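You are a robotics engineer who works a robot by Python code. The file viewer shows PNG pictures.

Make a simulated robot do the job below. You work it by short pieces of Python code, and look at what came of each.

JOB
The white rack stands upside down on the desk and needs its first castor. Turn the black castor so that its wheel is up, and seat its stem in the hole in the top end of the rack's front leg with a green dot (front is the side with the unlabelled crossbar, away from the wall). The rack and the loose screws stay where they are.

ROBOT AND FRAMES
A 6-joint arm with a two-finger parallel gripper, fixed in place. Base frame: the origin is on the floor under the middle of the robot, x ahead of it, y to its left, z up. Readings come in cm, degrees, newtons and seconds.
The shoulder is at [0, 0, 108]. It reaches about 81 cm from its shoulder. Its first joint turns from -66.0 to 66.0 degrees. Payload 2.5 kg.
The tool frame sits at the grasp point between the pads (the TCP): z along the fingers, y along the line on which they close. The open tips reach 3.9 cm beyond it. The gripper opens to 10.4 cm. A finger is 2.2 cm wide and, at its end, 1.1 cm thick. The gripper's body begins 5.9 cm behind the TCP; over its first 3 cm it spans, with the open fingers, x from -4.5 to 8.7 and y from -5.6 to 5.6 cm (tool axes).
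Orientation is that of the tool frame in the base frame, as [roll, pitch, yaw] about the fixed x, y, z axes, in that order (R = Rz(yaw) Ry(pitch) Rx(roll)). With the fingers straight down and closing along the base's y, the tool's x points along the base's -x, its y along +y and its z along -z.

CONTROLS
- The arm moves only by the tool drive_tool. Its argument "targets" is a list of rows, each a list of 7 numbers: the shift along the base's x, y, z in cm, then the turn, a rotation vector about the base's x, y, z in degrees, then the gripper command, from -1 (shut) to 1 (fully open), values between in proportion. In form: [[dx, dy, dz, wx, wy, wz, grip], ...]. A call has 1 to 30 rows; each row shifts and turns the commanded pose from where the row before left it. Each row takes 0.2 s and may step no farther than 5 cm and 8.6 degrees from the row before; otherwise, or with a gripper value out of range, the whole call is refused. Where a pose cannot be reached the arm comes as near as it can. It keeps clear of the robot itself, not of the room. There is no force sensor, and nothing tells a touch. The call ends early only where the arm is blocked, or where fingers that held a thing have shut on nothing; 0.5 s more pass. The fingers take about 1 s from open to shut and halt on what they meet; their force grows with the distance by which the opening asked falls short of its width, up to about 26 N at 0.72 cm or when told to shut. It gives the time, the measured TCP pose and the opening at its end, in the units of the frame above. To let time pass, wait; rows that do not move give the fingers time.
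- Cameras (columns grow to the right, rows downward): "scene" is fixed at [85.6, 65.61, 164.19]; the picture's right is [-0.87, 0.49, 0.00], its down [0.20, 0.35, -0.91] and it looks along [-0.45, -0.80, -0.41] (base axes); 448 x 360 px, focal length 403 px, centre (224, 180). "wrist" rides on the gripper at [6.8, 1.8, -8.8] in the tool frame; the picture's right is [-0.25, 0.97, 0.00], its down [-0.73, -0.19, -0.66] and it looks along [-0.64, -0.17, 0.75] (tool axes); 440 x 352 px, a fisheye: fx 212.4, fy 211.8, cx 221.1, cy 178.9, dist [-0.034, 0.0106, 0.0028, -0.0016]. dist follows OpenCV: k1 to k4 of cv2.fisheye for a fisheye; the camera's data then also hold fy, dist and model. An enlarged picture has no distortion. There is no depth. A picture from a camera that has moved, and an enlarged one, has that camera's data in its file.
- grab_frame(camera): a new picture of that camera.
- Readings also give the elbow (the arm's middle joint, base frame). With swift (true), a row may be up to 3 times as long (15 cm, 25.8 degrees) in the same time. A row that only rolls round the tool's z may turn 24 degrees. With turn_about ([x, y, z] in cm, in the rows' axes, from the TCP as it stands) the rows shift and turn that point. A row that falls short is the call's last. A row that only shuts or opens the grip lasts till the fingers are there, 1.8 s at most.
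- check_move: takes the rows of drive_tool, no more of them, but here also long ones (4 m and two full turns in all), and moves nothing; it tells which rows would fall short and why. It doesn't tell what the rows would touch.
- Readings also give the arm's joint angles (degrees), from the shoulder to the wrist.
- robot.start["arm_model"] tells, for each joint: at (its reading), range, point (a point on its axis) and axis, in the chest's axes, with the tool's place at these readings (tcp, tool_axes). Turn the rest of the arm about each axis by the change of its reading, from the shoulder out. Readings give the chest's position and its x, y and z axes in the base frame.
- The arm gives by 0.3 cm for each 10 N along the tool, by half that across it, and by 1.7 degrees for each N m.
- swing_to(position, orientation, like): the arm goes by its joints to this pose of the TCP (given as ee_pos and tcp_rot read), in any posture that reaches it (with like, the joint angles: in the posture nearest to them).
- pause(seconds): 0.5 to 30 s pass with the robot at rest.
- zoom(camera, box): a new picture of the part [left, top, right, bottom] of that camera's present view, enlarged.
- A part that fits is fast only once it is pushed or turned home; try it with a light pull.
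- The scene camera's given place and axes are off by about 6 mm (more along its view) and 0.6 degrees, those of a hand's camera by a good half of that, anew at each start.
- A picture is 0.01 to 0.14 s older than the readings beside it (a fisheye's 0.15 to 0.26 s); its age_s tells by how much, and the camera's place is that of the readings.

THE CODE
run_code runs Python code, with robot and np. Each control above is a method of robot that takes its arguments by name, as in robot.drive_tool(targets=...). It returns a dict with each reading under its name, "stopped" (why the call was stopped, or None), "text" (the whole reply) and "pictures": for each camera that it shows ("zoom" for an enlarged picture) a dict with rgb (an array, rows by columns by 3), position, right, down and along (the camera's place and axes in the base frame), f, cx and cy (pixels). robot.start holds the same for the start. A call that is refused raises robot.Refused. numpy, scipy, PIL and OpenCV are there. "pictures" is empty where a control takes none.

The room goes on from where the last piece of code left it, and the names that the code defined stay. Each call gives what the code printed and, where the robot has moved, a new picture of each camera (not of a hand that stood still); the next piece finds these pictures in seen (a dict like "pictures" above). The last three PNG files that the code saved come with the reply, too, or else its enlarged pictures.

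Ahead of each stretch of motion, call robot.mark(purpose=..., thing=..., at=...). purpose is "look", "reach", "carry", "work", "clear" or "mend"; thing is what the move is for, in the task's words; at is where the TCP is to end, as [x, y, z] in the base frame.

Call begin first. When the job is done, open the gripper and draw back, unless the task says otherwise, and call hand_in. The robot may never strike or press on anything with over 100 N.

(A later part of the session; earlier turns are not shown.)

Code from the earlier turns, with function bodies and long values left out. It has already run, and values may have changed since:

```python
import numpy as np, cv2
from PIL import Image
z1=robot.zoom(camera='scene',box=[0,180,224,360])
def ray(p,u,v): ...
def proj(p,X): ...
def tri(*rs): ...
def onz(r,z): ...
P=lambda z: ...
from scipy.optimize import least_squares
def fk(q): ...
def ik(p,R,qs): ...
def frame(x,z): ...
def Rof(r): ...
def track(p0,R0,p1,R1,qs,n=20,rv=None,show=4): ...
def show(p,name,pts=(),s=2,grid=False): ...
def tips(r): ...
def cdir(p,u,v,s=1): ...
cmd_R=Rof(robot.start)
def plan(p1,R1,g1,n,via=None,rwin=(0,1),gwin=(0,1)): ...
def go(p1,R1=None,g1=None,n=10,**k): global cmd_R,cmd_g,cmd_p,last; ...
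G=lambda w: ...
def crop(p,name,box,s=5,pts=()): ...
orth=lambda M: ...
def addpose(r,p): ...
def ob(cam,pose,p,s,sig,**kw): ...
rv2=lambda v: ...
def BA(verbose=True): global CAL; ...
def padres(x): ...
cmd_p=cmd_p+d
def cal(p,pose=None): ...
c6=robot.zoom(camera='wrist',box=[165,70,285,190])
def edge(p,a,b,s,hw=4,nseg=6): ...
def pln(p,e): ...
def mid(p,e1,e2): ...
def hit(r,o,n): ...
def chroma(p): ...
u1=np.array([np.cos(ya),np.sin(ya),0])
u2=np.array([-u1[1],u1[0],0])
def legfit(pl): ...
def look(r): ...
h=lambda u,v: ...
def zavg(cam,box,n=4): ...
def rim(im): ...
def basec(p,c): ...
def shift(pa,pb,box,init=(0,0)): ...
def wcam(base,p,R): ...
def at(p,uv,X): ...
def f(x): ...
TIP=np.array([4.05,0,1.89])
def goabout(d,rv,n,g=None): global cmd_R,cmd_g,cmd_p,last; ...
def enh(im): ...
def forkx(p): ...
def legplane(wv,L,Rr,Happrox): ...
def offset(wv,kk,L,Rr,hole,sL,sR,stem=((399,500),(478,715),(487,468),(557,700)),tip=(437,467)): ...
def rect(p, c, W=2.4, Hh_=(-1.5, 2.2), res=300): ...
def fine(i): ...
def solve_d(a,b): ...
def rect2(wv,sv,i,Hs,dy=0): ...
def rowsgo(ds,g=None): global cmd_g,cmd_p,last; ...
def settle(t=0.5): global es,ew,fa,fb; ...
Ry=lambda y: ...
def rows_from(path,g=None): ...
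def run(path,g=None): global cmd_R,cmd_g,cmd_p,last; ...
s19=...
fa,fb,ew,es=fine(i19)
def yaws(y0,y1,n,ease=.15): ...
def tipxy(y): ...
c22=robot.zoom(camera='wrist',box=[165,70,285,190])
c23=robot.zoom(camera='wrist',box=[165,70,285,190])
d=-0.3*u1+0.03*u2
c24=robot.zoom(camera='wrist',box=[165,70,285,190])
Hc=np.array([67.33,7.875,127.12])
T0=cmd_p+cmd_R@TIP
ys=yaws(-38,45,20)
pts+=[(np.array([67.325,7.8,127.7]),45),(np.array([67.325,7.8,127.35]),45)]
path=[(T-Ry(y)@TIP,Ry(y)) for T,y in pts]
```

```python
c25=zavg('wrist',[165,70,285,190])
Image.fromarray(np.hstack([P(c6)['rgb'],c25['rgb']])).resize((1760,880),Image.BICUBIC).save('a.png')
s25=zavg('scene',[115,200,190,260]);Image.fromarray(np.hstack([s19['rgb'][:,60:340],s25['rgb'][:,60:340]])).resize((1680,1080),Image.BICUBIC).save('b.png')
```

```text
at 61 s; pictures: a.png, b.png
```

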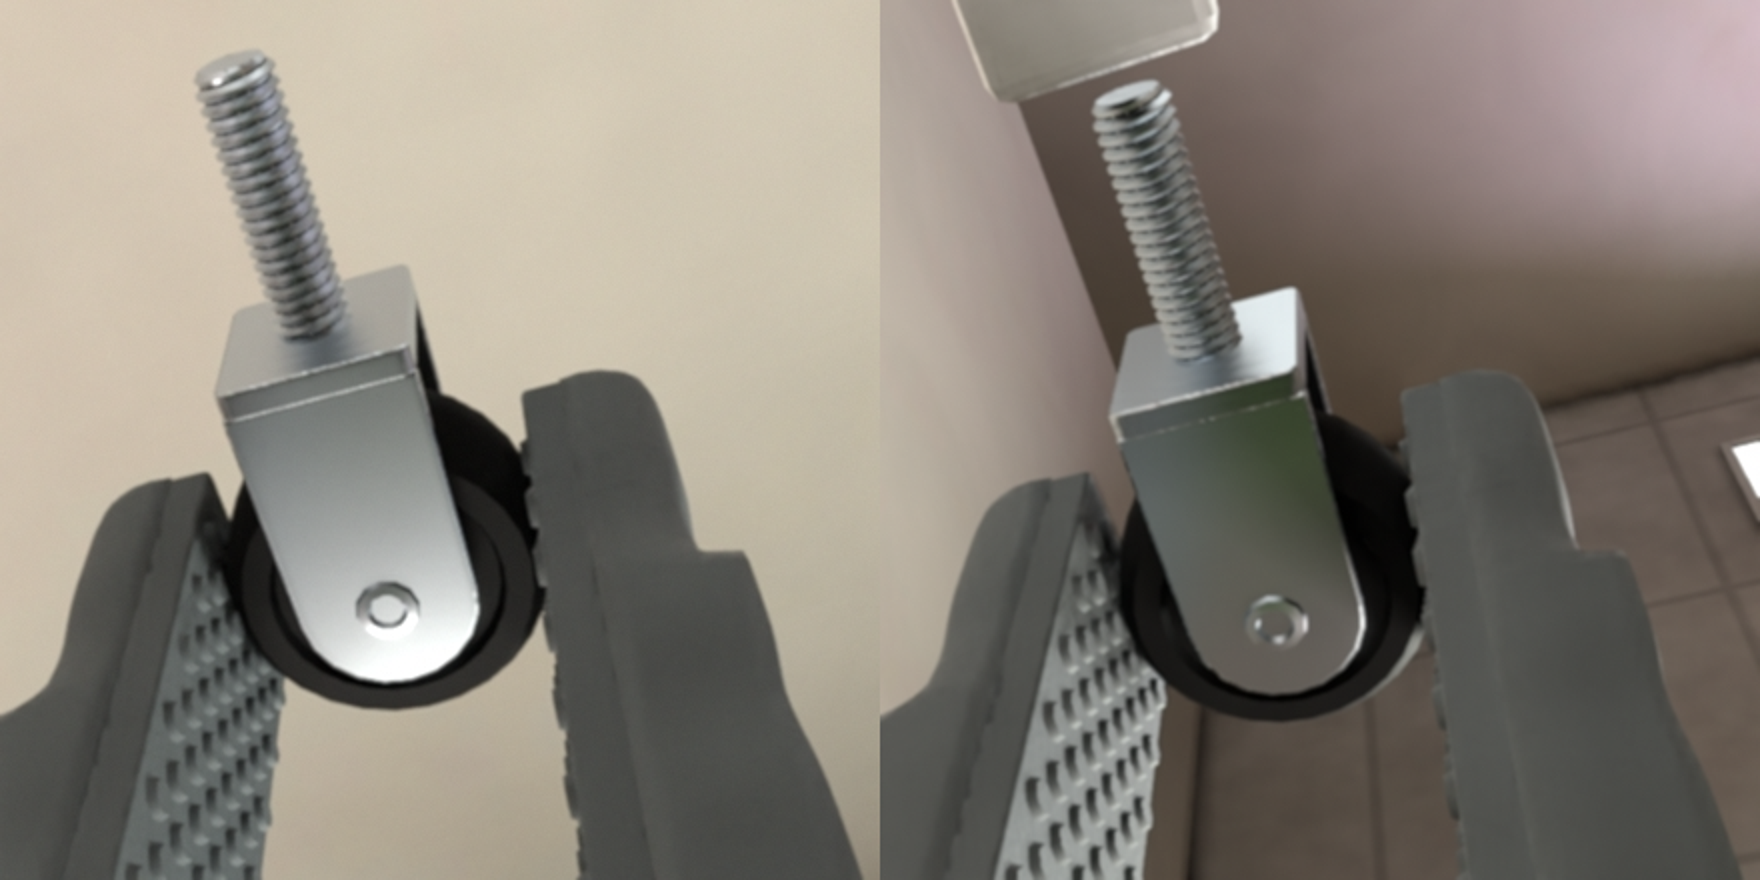

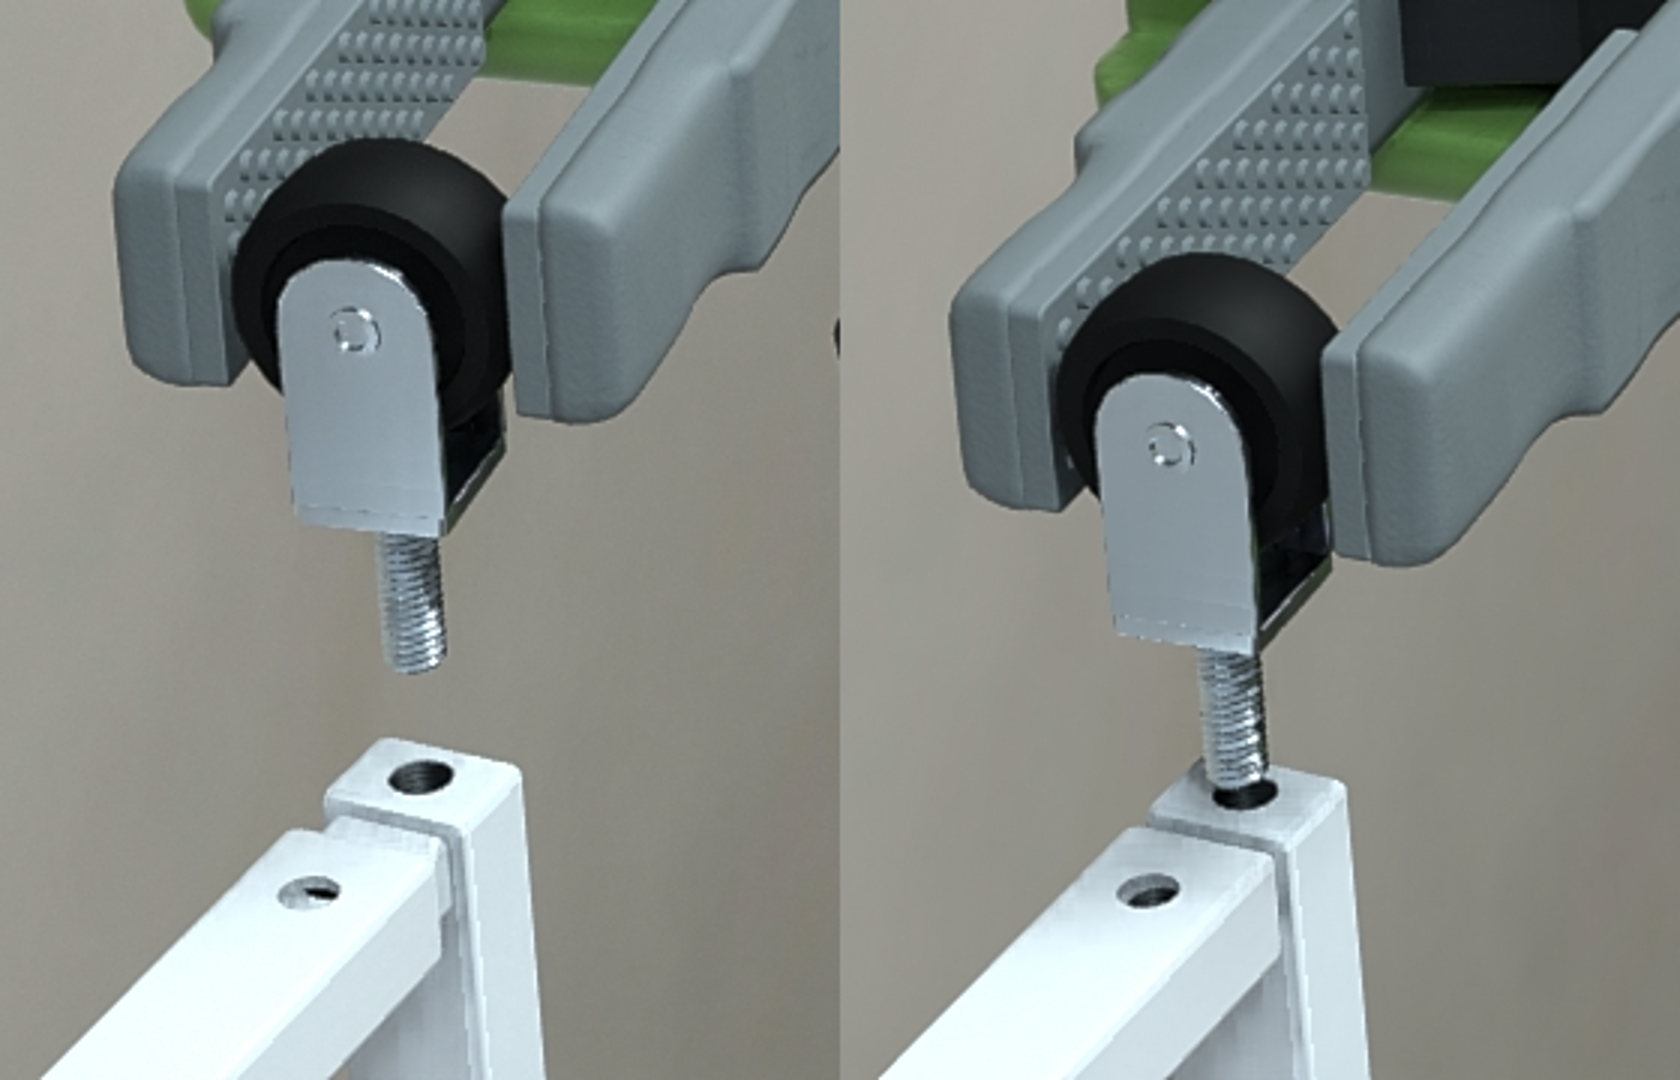

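```python
MOD=np.array([[0,0,-.86],[2.08,-.76,-.82],[2.08,.76,-.82],[2.08,.76,.82],[2.08,-.76,.82],[3.93,0,0]])
def pnp(p,uv):
    D=np.array([CAL[1]@cdir(p,u,v,2) for u,v in uv])
    def f(x):
        X=MOD@rv2(x[3:]).T+x[:3]-CAL[0];return ((X/np.linalg.norm(X,axis=1)[:,None])-D).ravel()*600
    s=least_squares(f,[.1,0,1.9,0,0,0]);print('wheel centre',s.x[:3],'rot',s.x[3:],'tip',MOD[5]@rv2(s.x[3:]).T+s.x[:3],'rms',np.sqrt(np.mean(s.fun**2)).round(2));return s.x
pnp(P(c6),[(388,609),(215,396),(415,341),(408,264),(237,311),(232,69)])
pnp(c25,[(397,622),(230,416),(427,368),(417,287),(248,331),(251,97)])
```

```text
wheel centre [ 0.086 -0.022  2.053] rot [ 0.552 -0.583 -0.217] tip [ 4.015 -0.037  2.093] rms 0.62
wheel centre [-0.147 -0.03   2.189] rot [ 1.046 -0.052  0.582] tip [3.783 0.01  2.193] rms 0.57
at 61 s; pictures: none, as the robot has not moved
```

```python
robot.mark(purpose='work',thing='black castor stem into the hole of the front leg with the green dot',at=[float(v) for v in cmd_p+[-.05,-.06,-.42]])
rowsgo([[-.055,-.065,-.1],[0,0,-.08],[0,0,-.12],[0,0,-.12]])
i26=settle()
```

```text
None 61.8 [65.82, 6.32, 131.0] 2.75 [9.2, 43.4, 0.0, 50.5, -69.9, -63.6, 102.4] cmd tip [ 67.27    7.735 126.93 ]
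err tool [-0.02   0.025 -0.136] [ 0.053  0.034 -0.056] [ 0.1 -0.   0. ]
pose 23 [ 65.827   6.42  130.977] [65.81, 6.33, 131.02] [ 0.001 -0.055 -0.077]
e wrist [ 0.578 -0.816  0.   ] e scene [-0.955  0.295  0.   ]
at 62 s; pictures: scene, wrist, c.png
```

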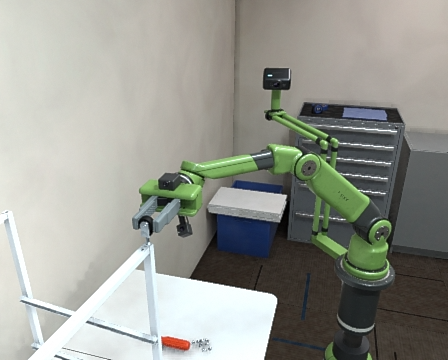

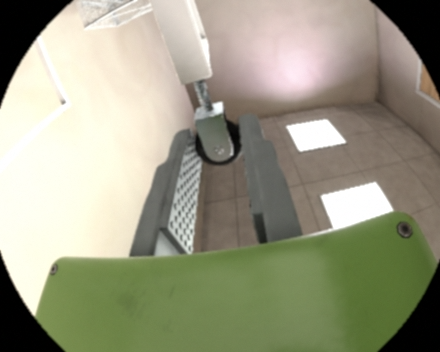

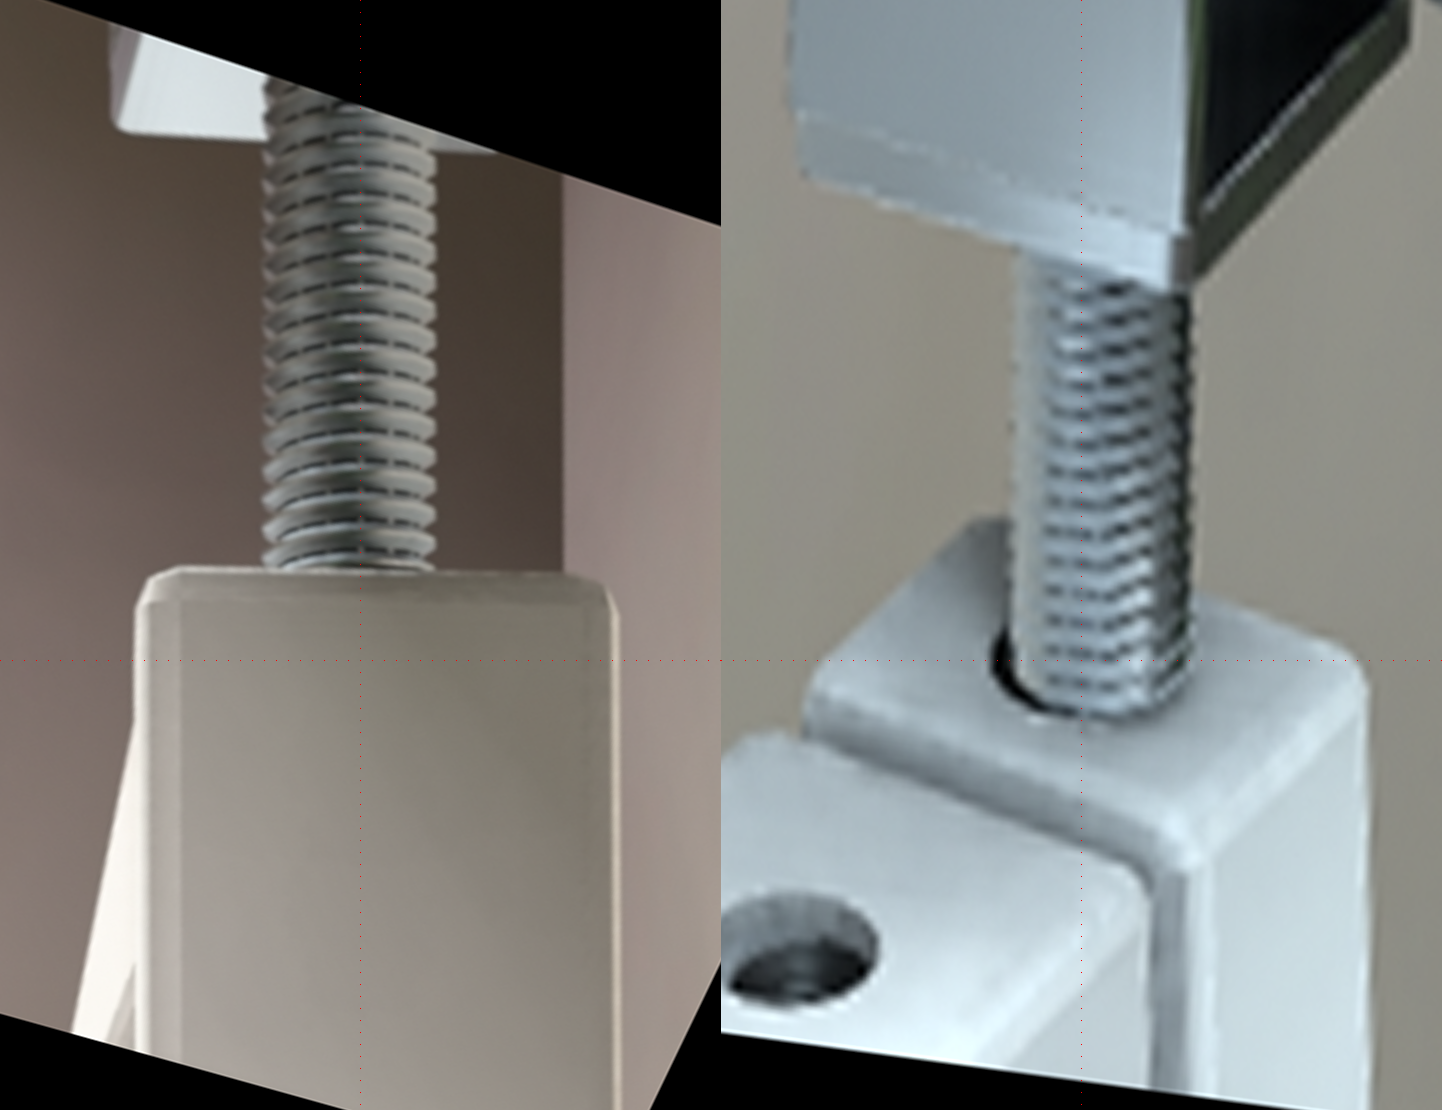

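```python
rowsgo([[.035,-.02,-.1],[0,0,-.13]])
i27=settle()
```

```text
None 63.0 [66.02, 6.37, 130.86] 2.75 [9.3, 43.5, 0.0, 50.7, -69.6, -63.6, 101.9] cmd tip [ 67.305   7.715 126.7  ]
err tool [-0.11  -0.042  0.03 ] [-0.016 -0.059 -0.115] [ 0.1   -0.098  0.019]
pose 24 [ 65.876   6.244 130.797] [66.04, 6.34, 130.86] [-0.017  0.001 -0.039]
e wrist [ 0.577 -0.817  0.   ] e scene [-0.955  0.295  0.   ]
at 64 s; pictures: scene, wrist, c.png
```

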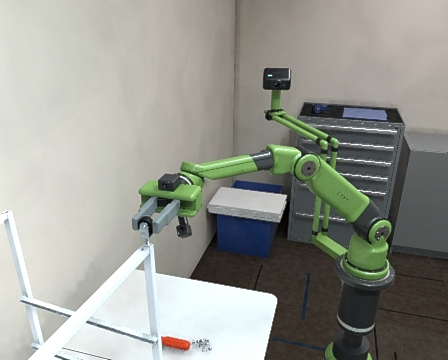

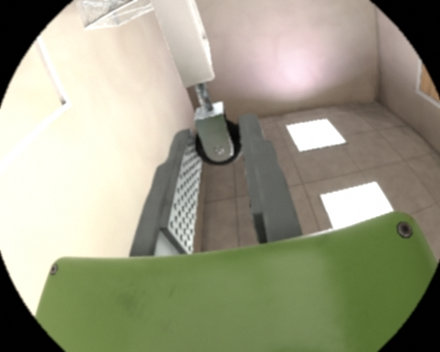

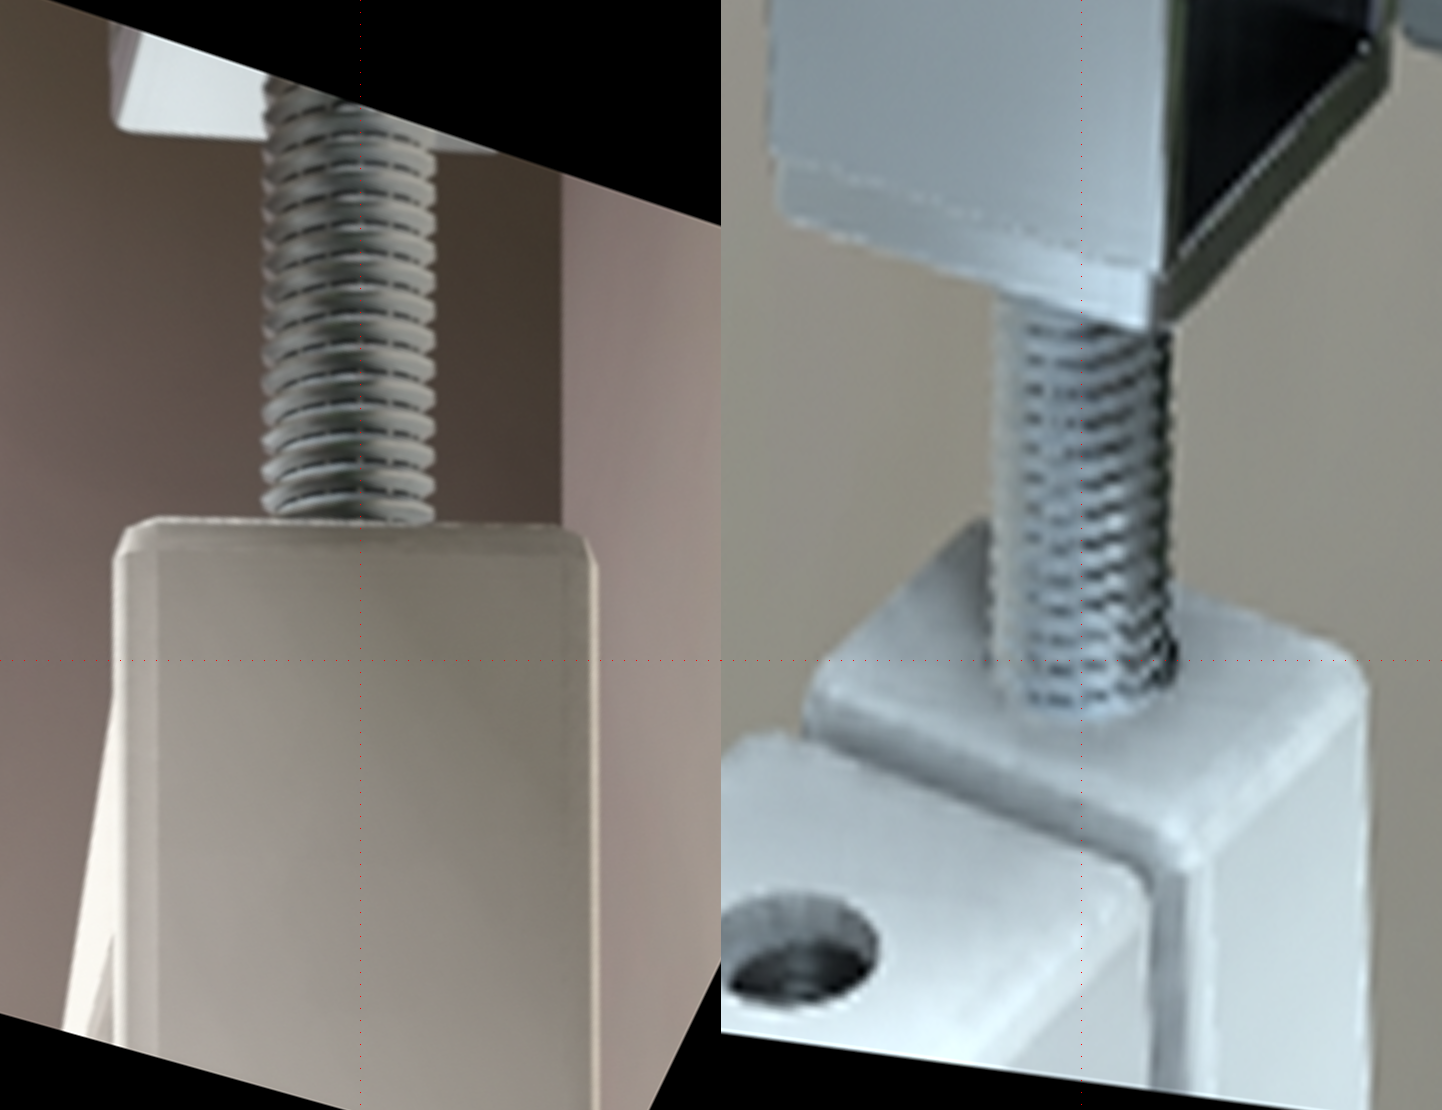

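```python
robot.mark(purpose='work',thing='black castor (light pull)',at=[float(v) for v in cmd_p+[0,0,.15]])
rowsgo([[0,0,.15]])
i28=settle()
```

```text
None 63.9 [66.04, 6.35, 130.86] 2.75 [9.3, 43.6, 0.0, 50.5, -69.7, -63.6, 102.1] cmd tip [ 67.305   7.715 126.85 ]
err tool [ 0.04  -0.071  0.03 ] [ 0.138 -0.086 -0.093] [-0.    -0.089  0.046]
pose 25 [ 65.911   6.261 130.733] [66.04, 6.34, 130.86] [-0.183  0.041  0.03 ]
e wrist [ 0.577 -0.817  0.   ] e scene [-0.955  0.295  0.   ]
at 64 s; pictures: scene, wrist, c.png
```

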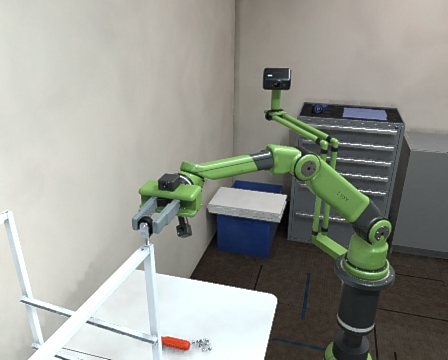

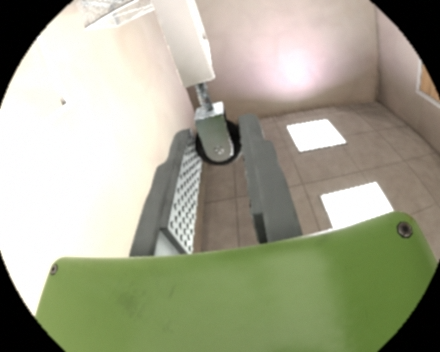

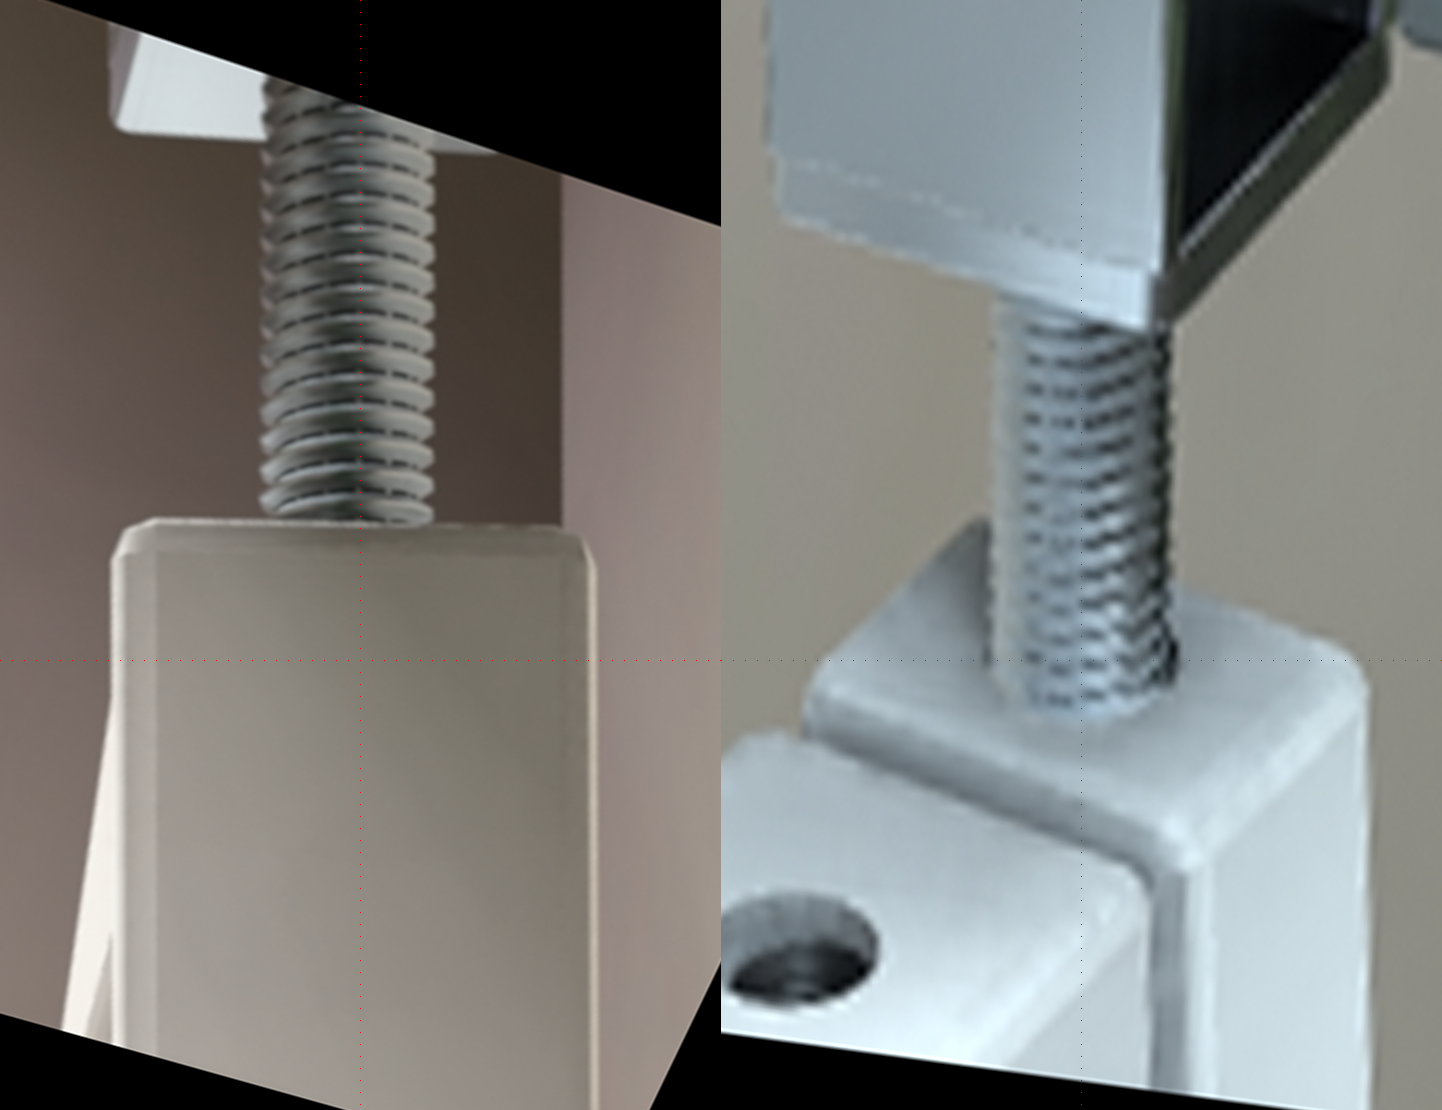

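```python
rowsgo([[0,0,.11]])
i29=settle()
```

```text
None 64.9 [65.96, 6.26, 130.93] 2.75 [9.3, 43.6, 0.0, 50.2, -70.1, -63.6, 102.6] cmd tip [ 67.305   7.715 126.96 ]
err tool [ 0.08  -0.078 -0.09 ] [ 0.16  -0.073 -0.096] [0.1   0.057 0.082]
pose 26 [ 66.017   6.234 130.77 ] [65.97, 6.26, 130.96] [-0.052  0.001 -0.216]
e wrist [ 0.578 -0.816  0.   ] e scene [-0.955  0.295  0.   ]
at 65 s; pictures: scene, wrist, c.png
```

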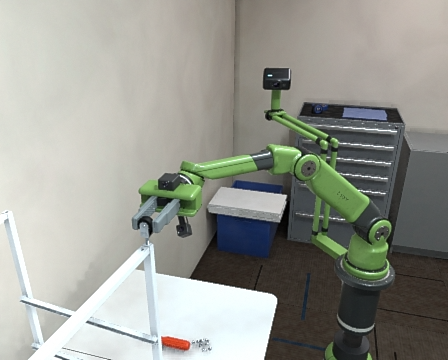

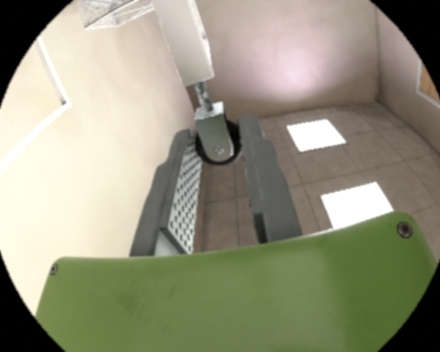

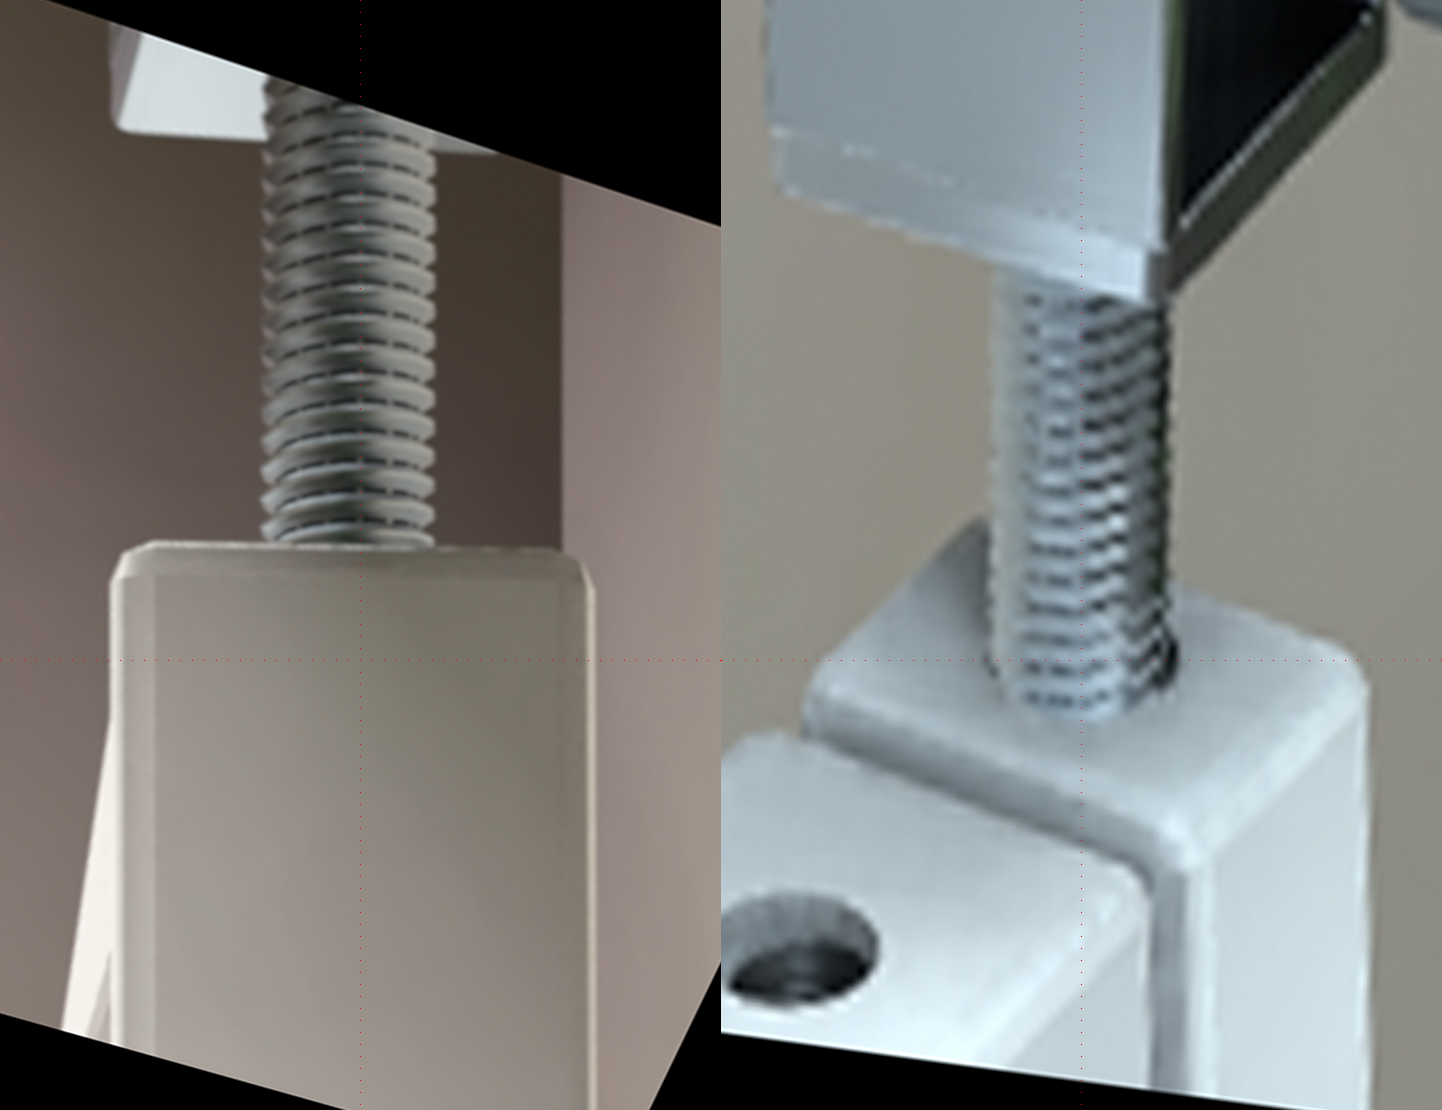

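```python
robot.mark(purpose='work',thing='black castor (press home)',at=[float(v) for v in cmd_p+[0,0,-.75]])
rowsgo([[0,0,-.25]]*3)
i30=settle()
```

```text
None 66.4 [65.87, 6.26, 130.77] 2.75 [9.3, 43.6, 0.0, 51.3, -68.1, -63.7, 100.4] cmd tip [ 67.305   7.715 126.21 ]
err tool [-0.51  -0.014 -0.154] [-0.417 -0.113 -0.091] [ 0.2   -0.988 -0.153]
pose 27 [ 65.972   6.17  130.611] [65.86, 6.26, 130.77] [-0.057 -0.046  0.201]
e wrist [ 0.576 -0.818  0.   ] e scene [-0.955  0.295  0.   ]
at 67 s; pictures: scene, wrist, c.png
```

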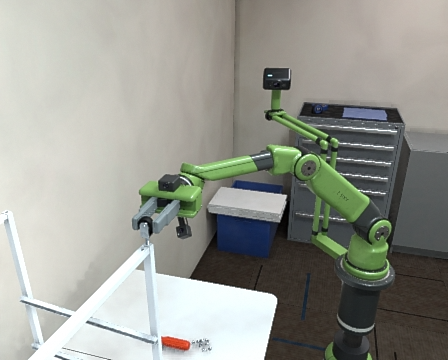

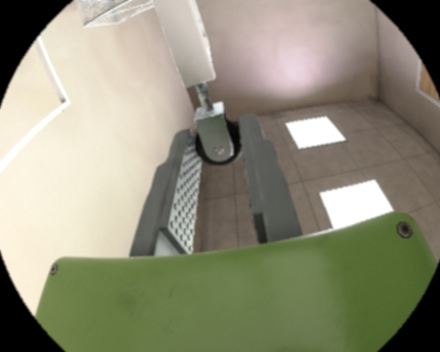

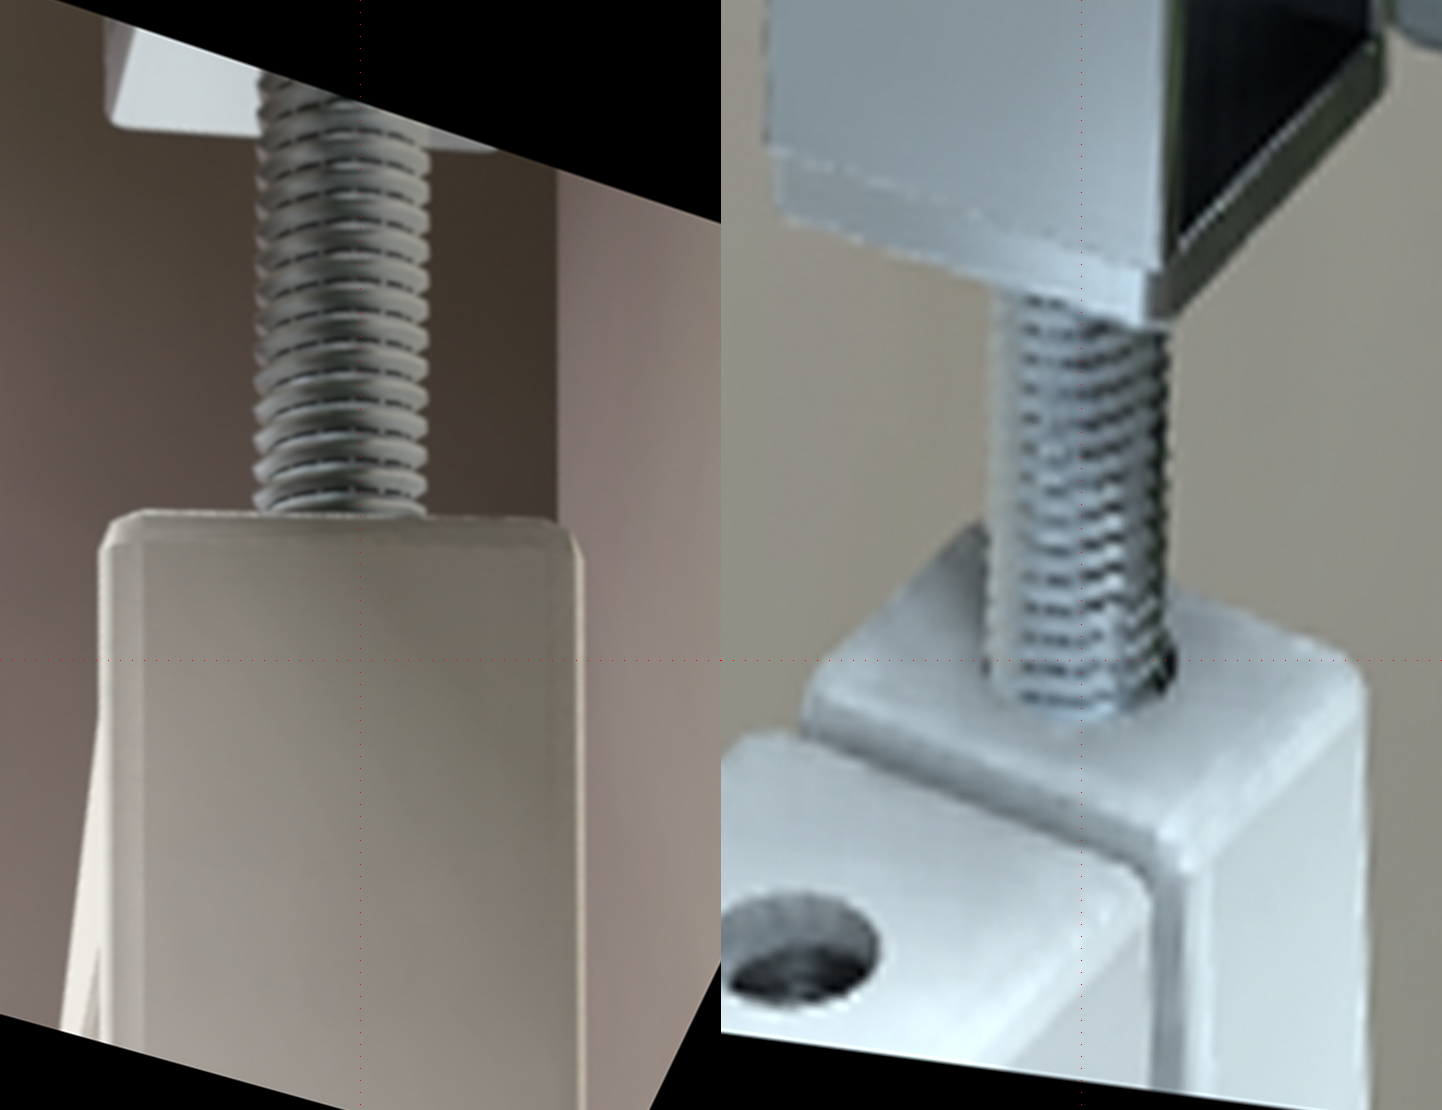

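```python
def tipxy(y):
    s=(45-y)/88;return Hc[:2]+np.array([.085-.05*s,-.047])-.155*Ry(y)[:2,2]
pa=[(np.r_[tipxy(y),z]-Ry(y)@TIP,Ry(y)) for y,z in [(45,126.6),(47,126.6),(51,126.55),(54,126.5)]]
ys=yaws(54,-42.5,26)
pb=[(np.r_[tipxy(y),126.5+.05*(54-y)/97]-Ry(y)@TIP,Ry(y)) for y in ys]
t=robot.check_move(targets=rows_from(pa+pb))['text'];print(t)
if 'every row' in t:
    robot.mark(purpose='work',thing='black castor (turn it into the thread)',at=[float(v) for v in pb[-1][0]])
    run(pa+pb);i31=settle()
```

```text
every row is in reach
None 72.9 [65.81, 9.17, 130.7] 2.75 [-24.7, 57.2, 0.0, 23.4, 116.5, -79.3, -77.9] cmd tip [ 67.251   7.933 126.55 ]
err tool [-0.1   -0.061 -0.008] [-0.033 -0.102  0.054] [-0.5   -0.006 -0.2  ]
pose 28 [ 65.801   9.295 130.489] [65.81, 9.18, 130.7] [0.009 0.031 0.108]
e wrist [-0.785 -0.619  0.   ] e scene [-0.955  0.295  0.   ]
at 73 s; pictures: scene, wrist, c.png
```

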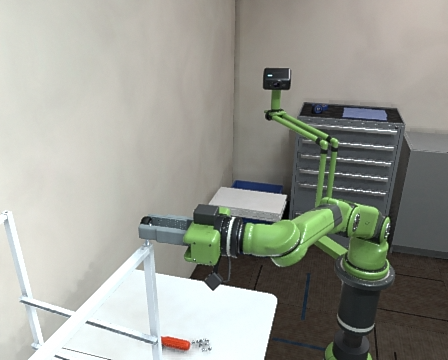

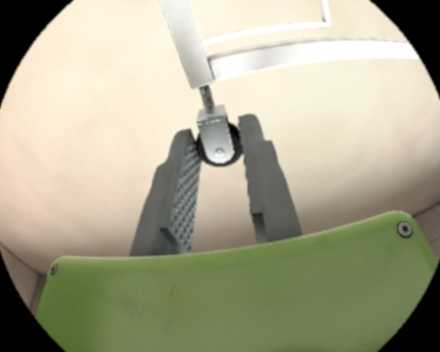

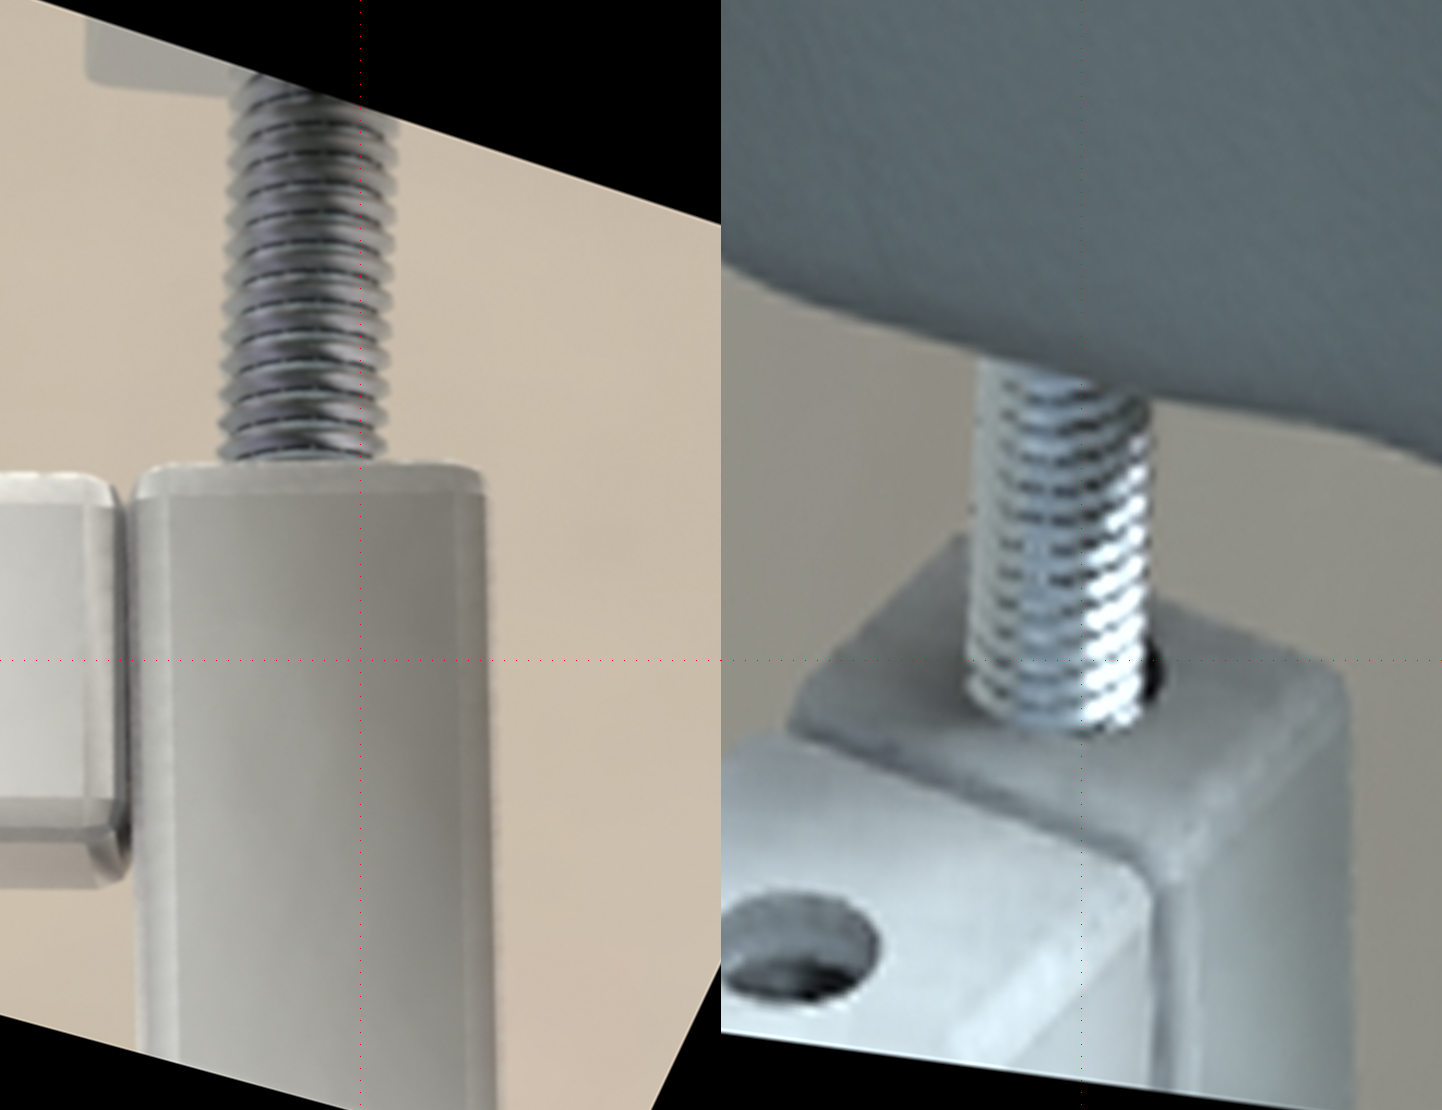

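```python
c31=zavg('wrist',[165,70,285,190]);show(c31,'a.png')
s31=zavg('scene',[115,200,190,260]);show(s31,'b.png',s=2)
```

```text
at 73 s; pictures: a.png, b.png
```

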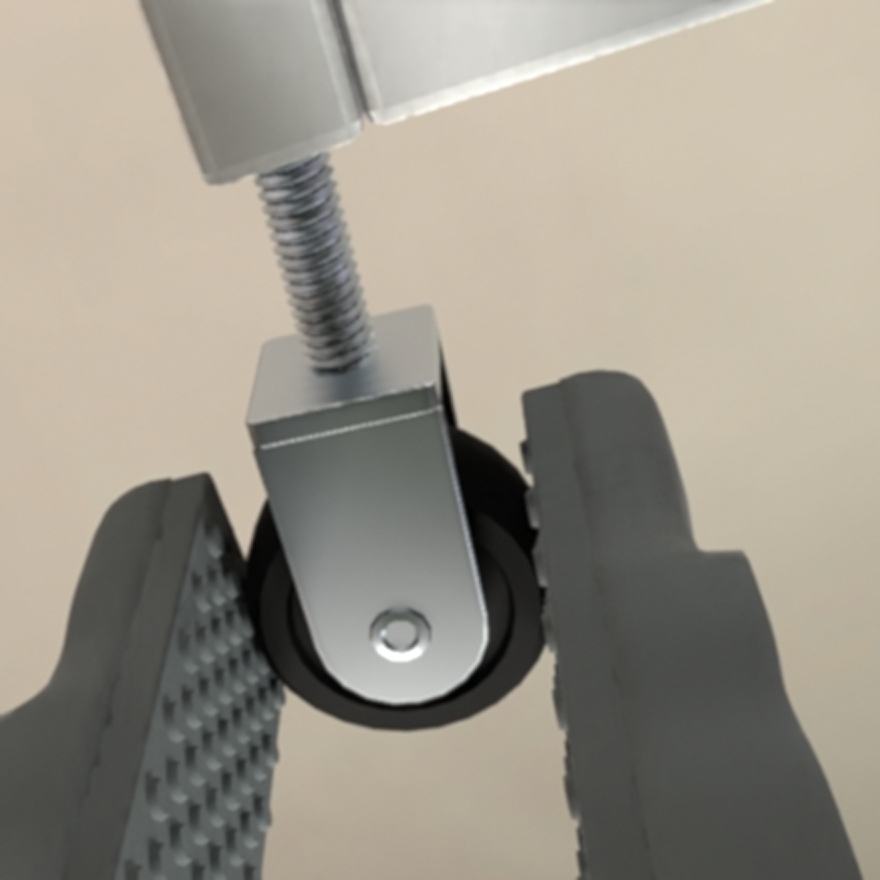

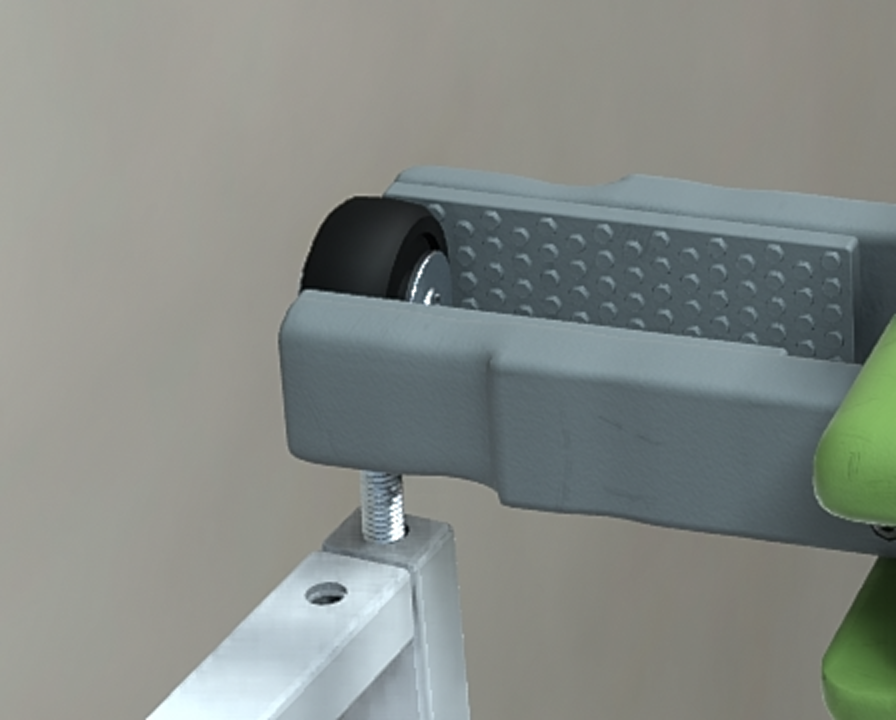

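```python
def pnp(p,uv):
    D=np.array([CAL[1]@cdir(p,u,v,2) for u,v in uv]);M=MOD[:len(uv)]
    def f(x):
        X=M@rv2(x[3:]).T+x[:3]-CAL[0];return ((X/np.linalg.norm(X,axis=1)[:,None])-D).ravel()*600
    s=least_squares(f,[.1,0,1.9,0,0,0]);print('wheel centre',s.x[:3],'rot',s.x[3:],'tip',MOD[5]@rv2(s.x[3:]).T+s.x[:3],'rms',np.sqrt(np.mean(s.fun**2)).round(2));return s.x
pnp(P(c6),[(388,609),(215,396),(415,341),(408,264),(237,311)])
pnp(c25,[(397,622),(230,416),(427,368),(417,287),(248,331)])
pnp(c31,[(401,634),(246,424),(440,383),(432,304),(264,342)])
sz=cal(P(z1))
for uv,base in (((22,62),[86.6,-17.3]),((55,238),[86.6,-17.3]),((77,330),[86.6,-17.3]),((302,122),[66.5,7.2]),((312,306),[66.5,7.2])):
    o,d=ray(sz,*uv);X=o+d*(base[1]-o[1])/d[1];print(X.round(1),proj(sz,X+.7*u1)-proj(sz,X))
robot.mark(purpose='work',thing='black castor (stand it plumb in the hole)',at=[float(v) for v in cmd_p+cmd_R@[0,.11,-.04]])
rowsgo([cmd_R@[0,.11,-.04]])
i32=settle()
```

```text
wheel centre [ 0.073 -0.039  2.079] rot [ 0.796 -0.603  0.305] tip [ 4.003 -0.018  2.121] rms 0.55
wheel centre [-0.182 -0.053  2.266] rot [1.237 0.07  1.003] tip [3.747 0.016 2.262] rms 0.42
wheel centre [-0.349 -0.047  2.311] rot [ 0.675 -1.006  2.78 ] tip [3.576 0.144 2.381] rms 0.42
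[ 86.8 -17.3 126.8] [-5.672  3.1  ]
[ 87.5 -17.3 105.2] [-4.912  4.015]
[ 87.5 -17.3  91.8] [-4.488  4.379]
[ 66.5   7.2 127.1] [-4.088  4.09 ]
[ 66.9   7.2 106.5] [-3.586  5.101]
None 74.2 [65.83, 9.41, 130.62] 2.75 [-24.9, 59.2, 0.0, 19.5, 117.3, -80.0, -79.8] cmd tip [ 67.296   8.041 126.55 ]
err tool [-0.02   0.019 -0.116] [0.082 0.024 0.022] [-0.3   -0.139 -0.266]
pose 29 [ 65.842   9.321 130.555] [65.83, 9.42, 130.62] [-0.189  0.126 -0.022]
e wrist [-0.788 -0.616  0.   ] e scene [-0.955  0.295  0.   ]
at 75 s; pictures: scene, wrist, c.png
```

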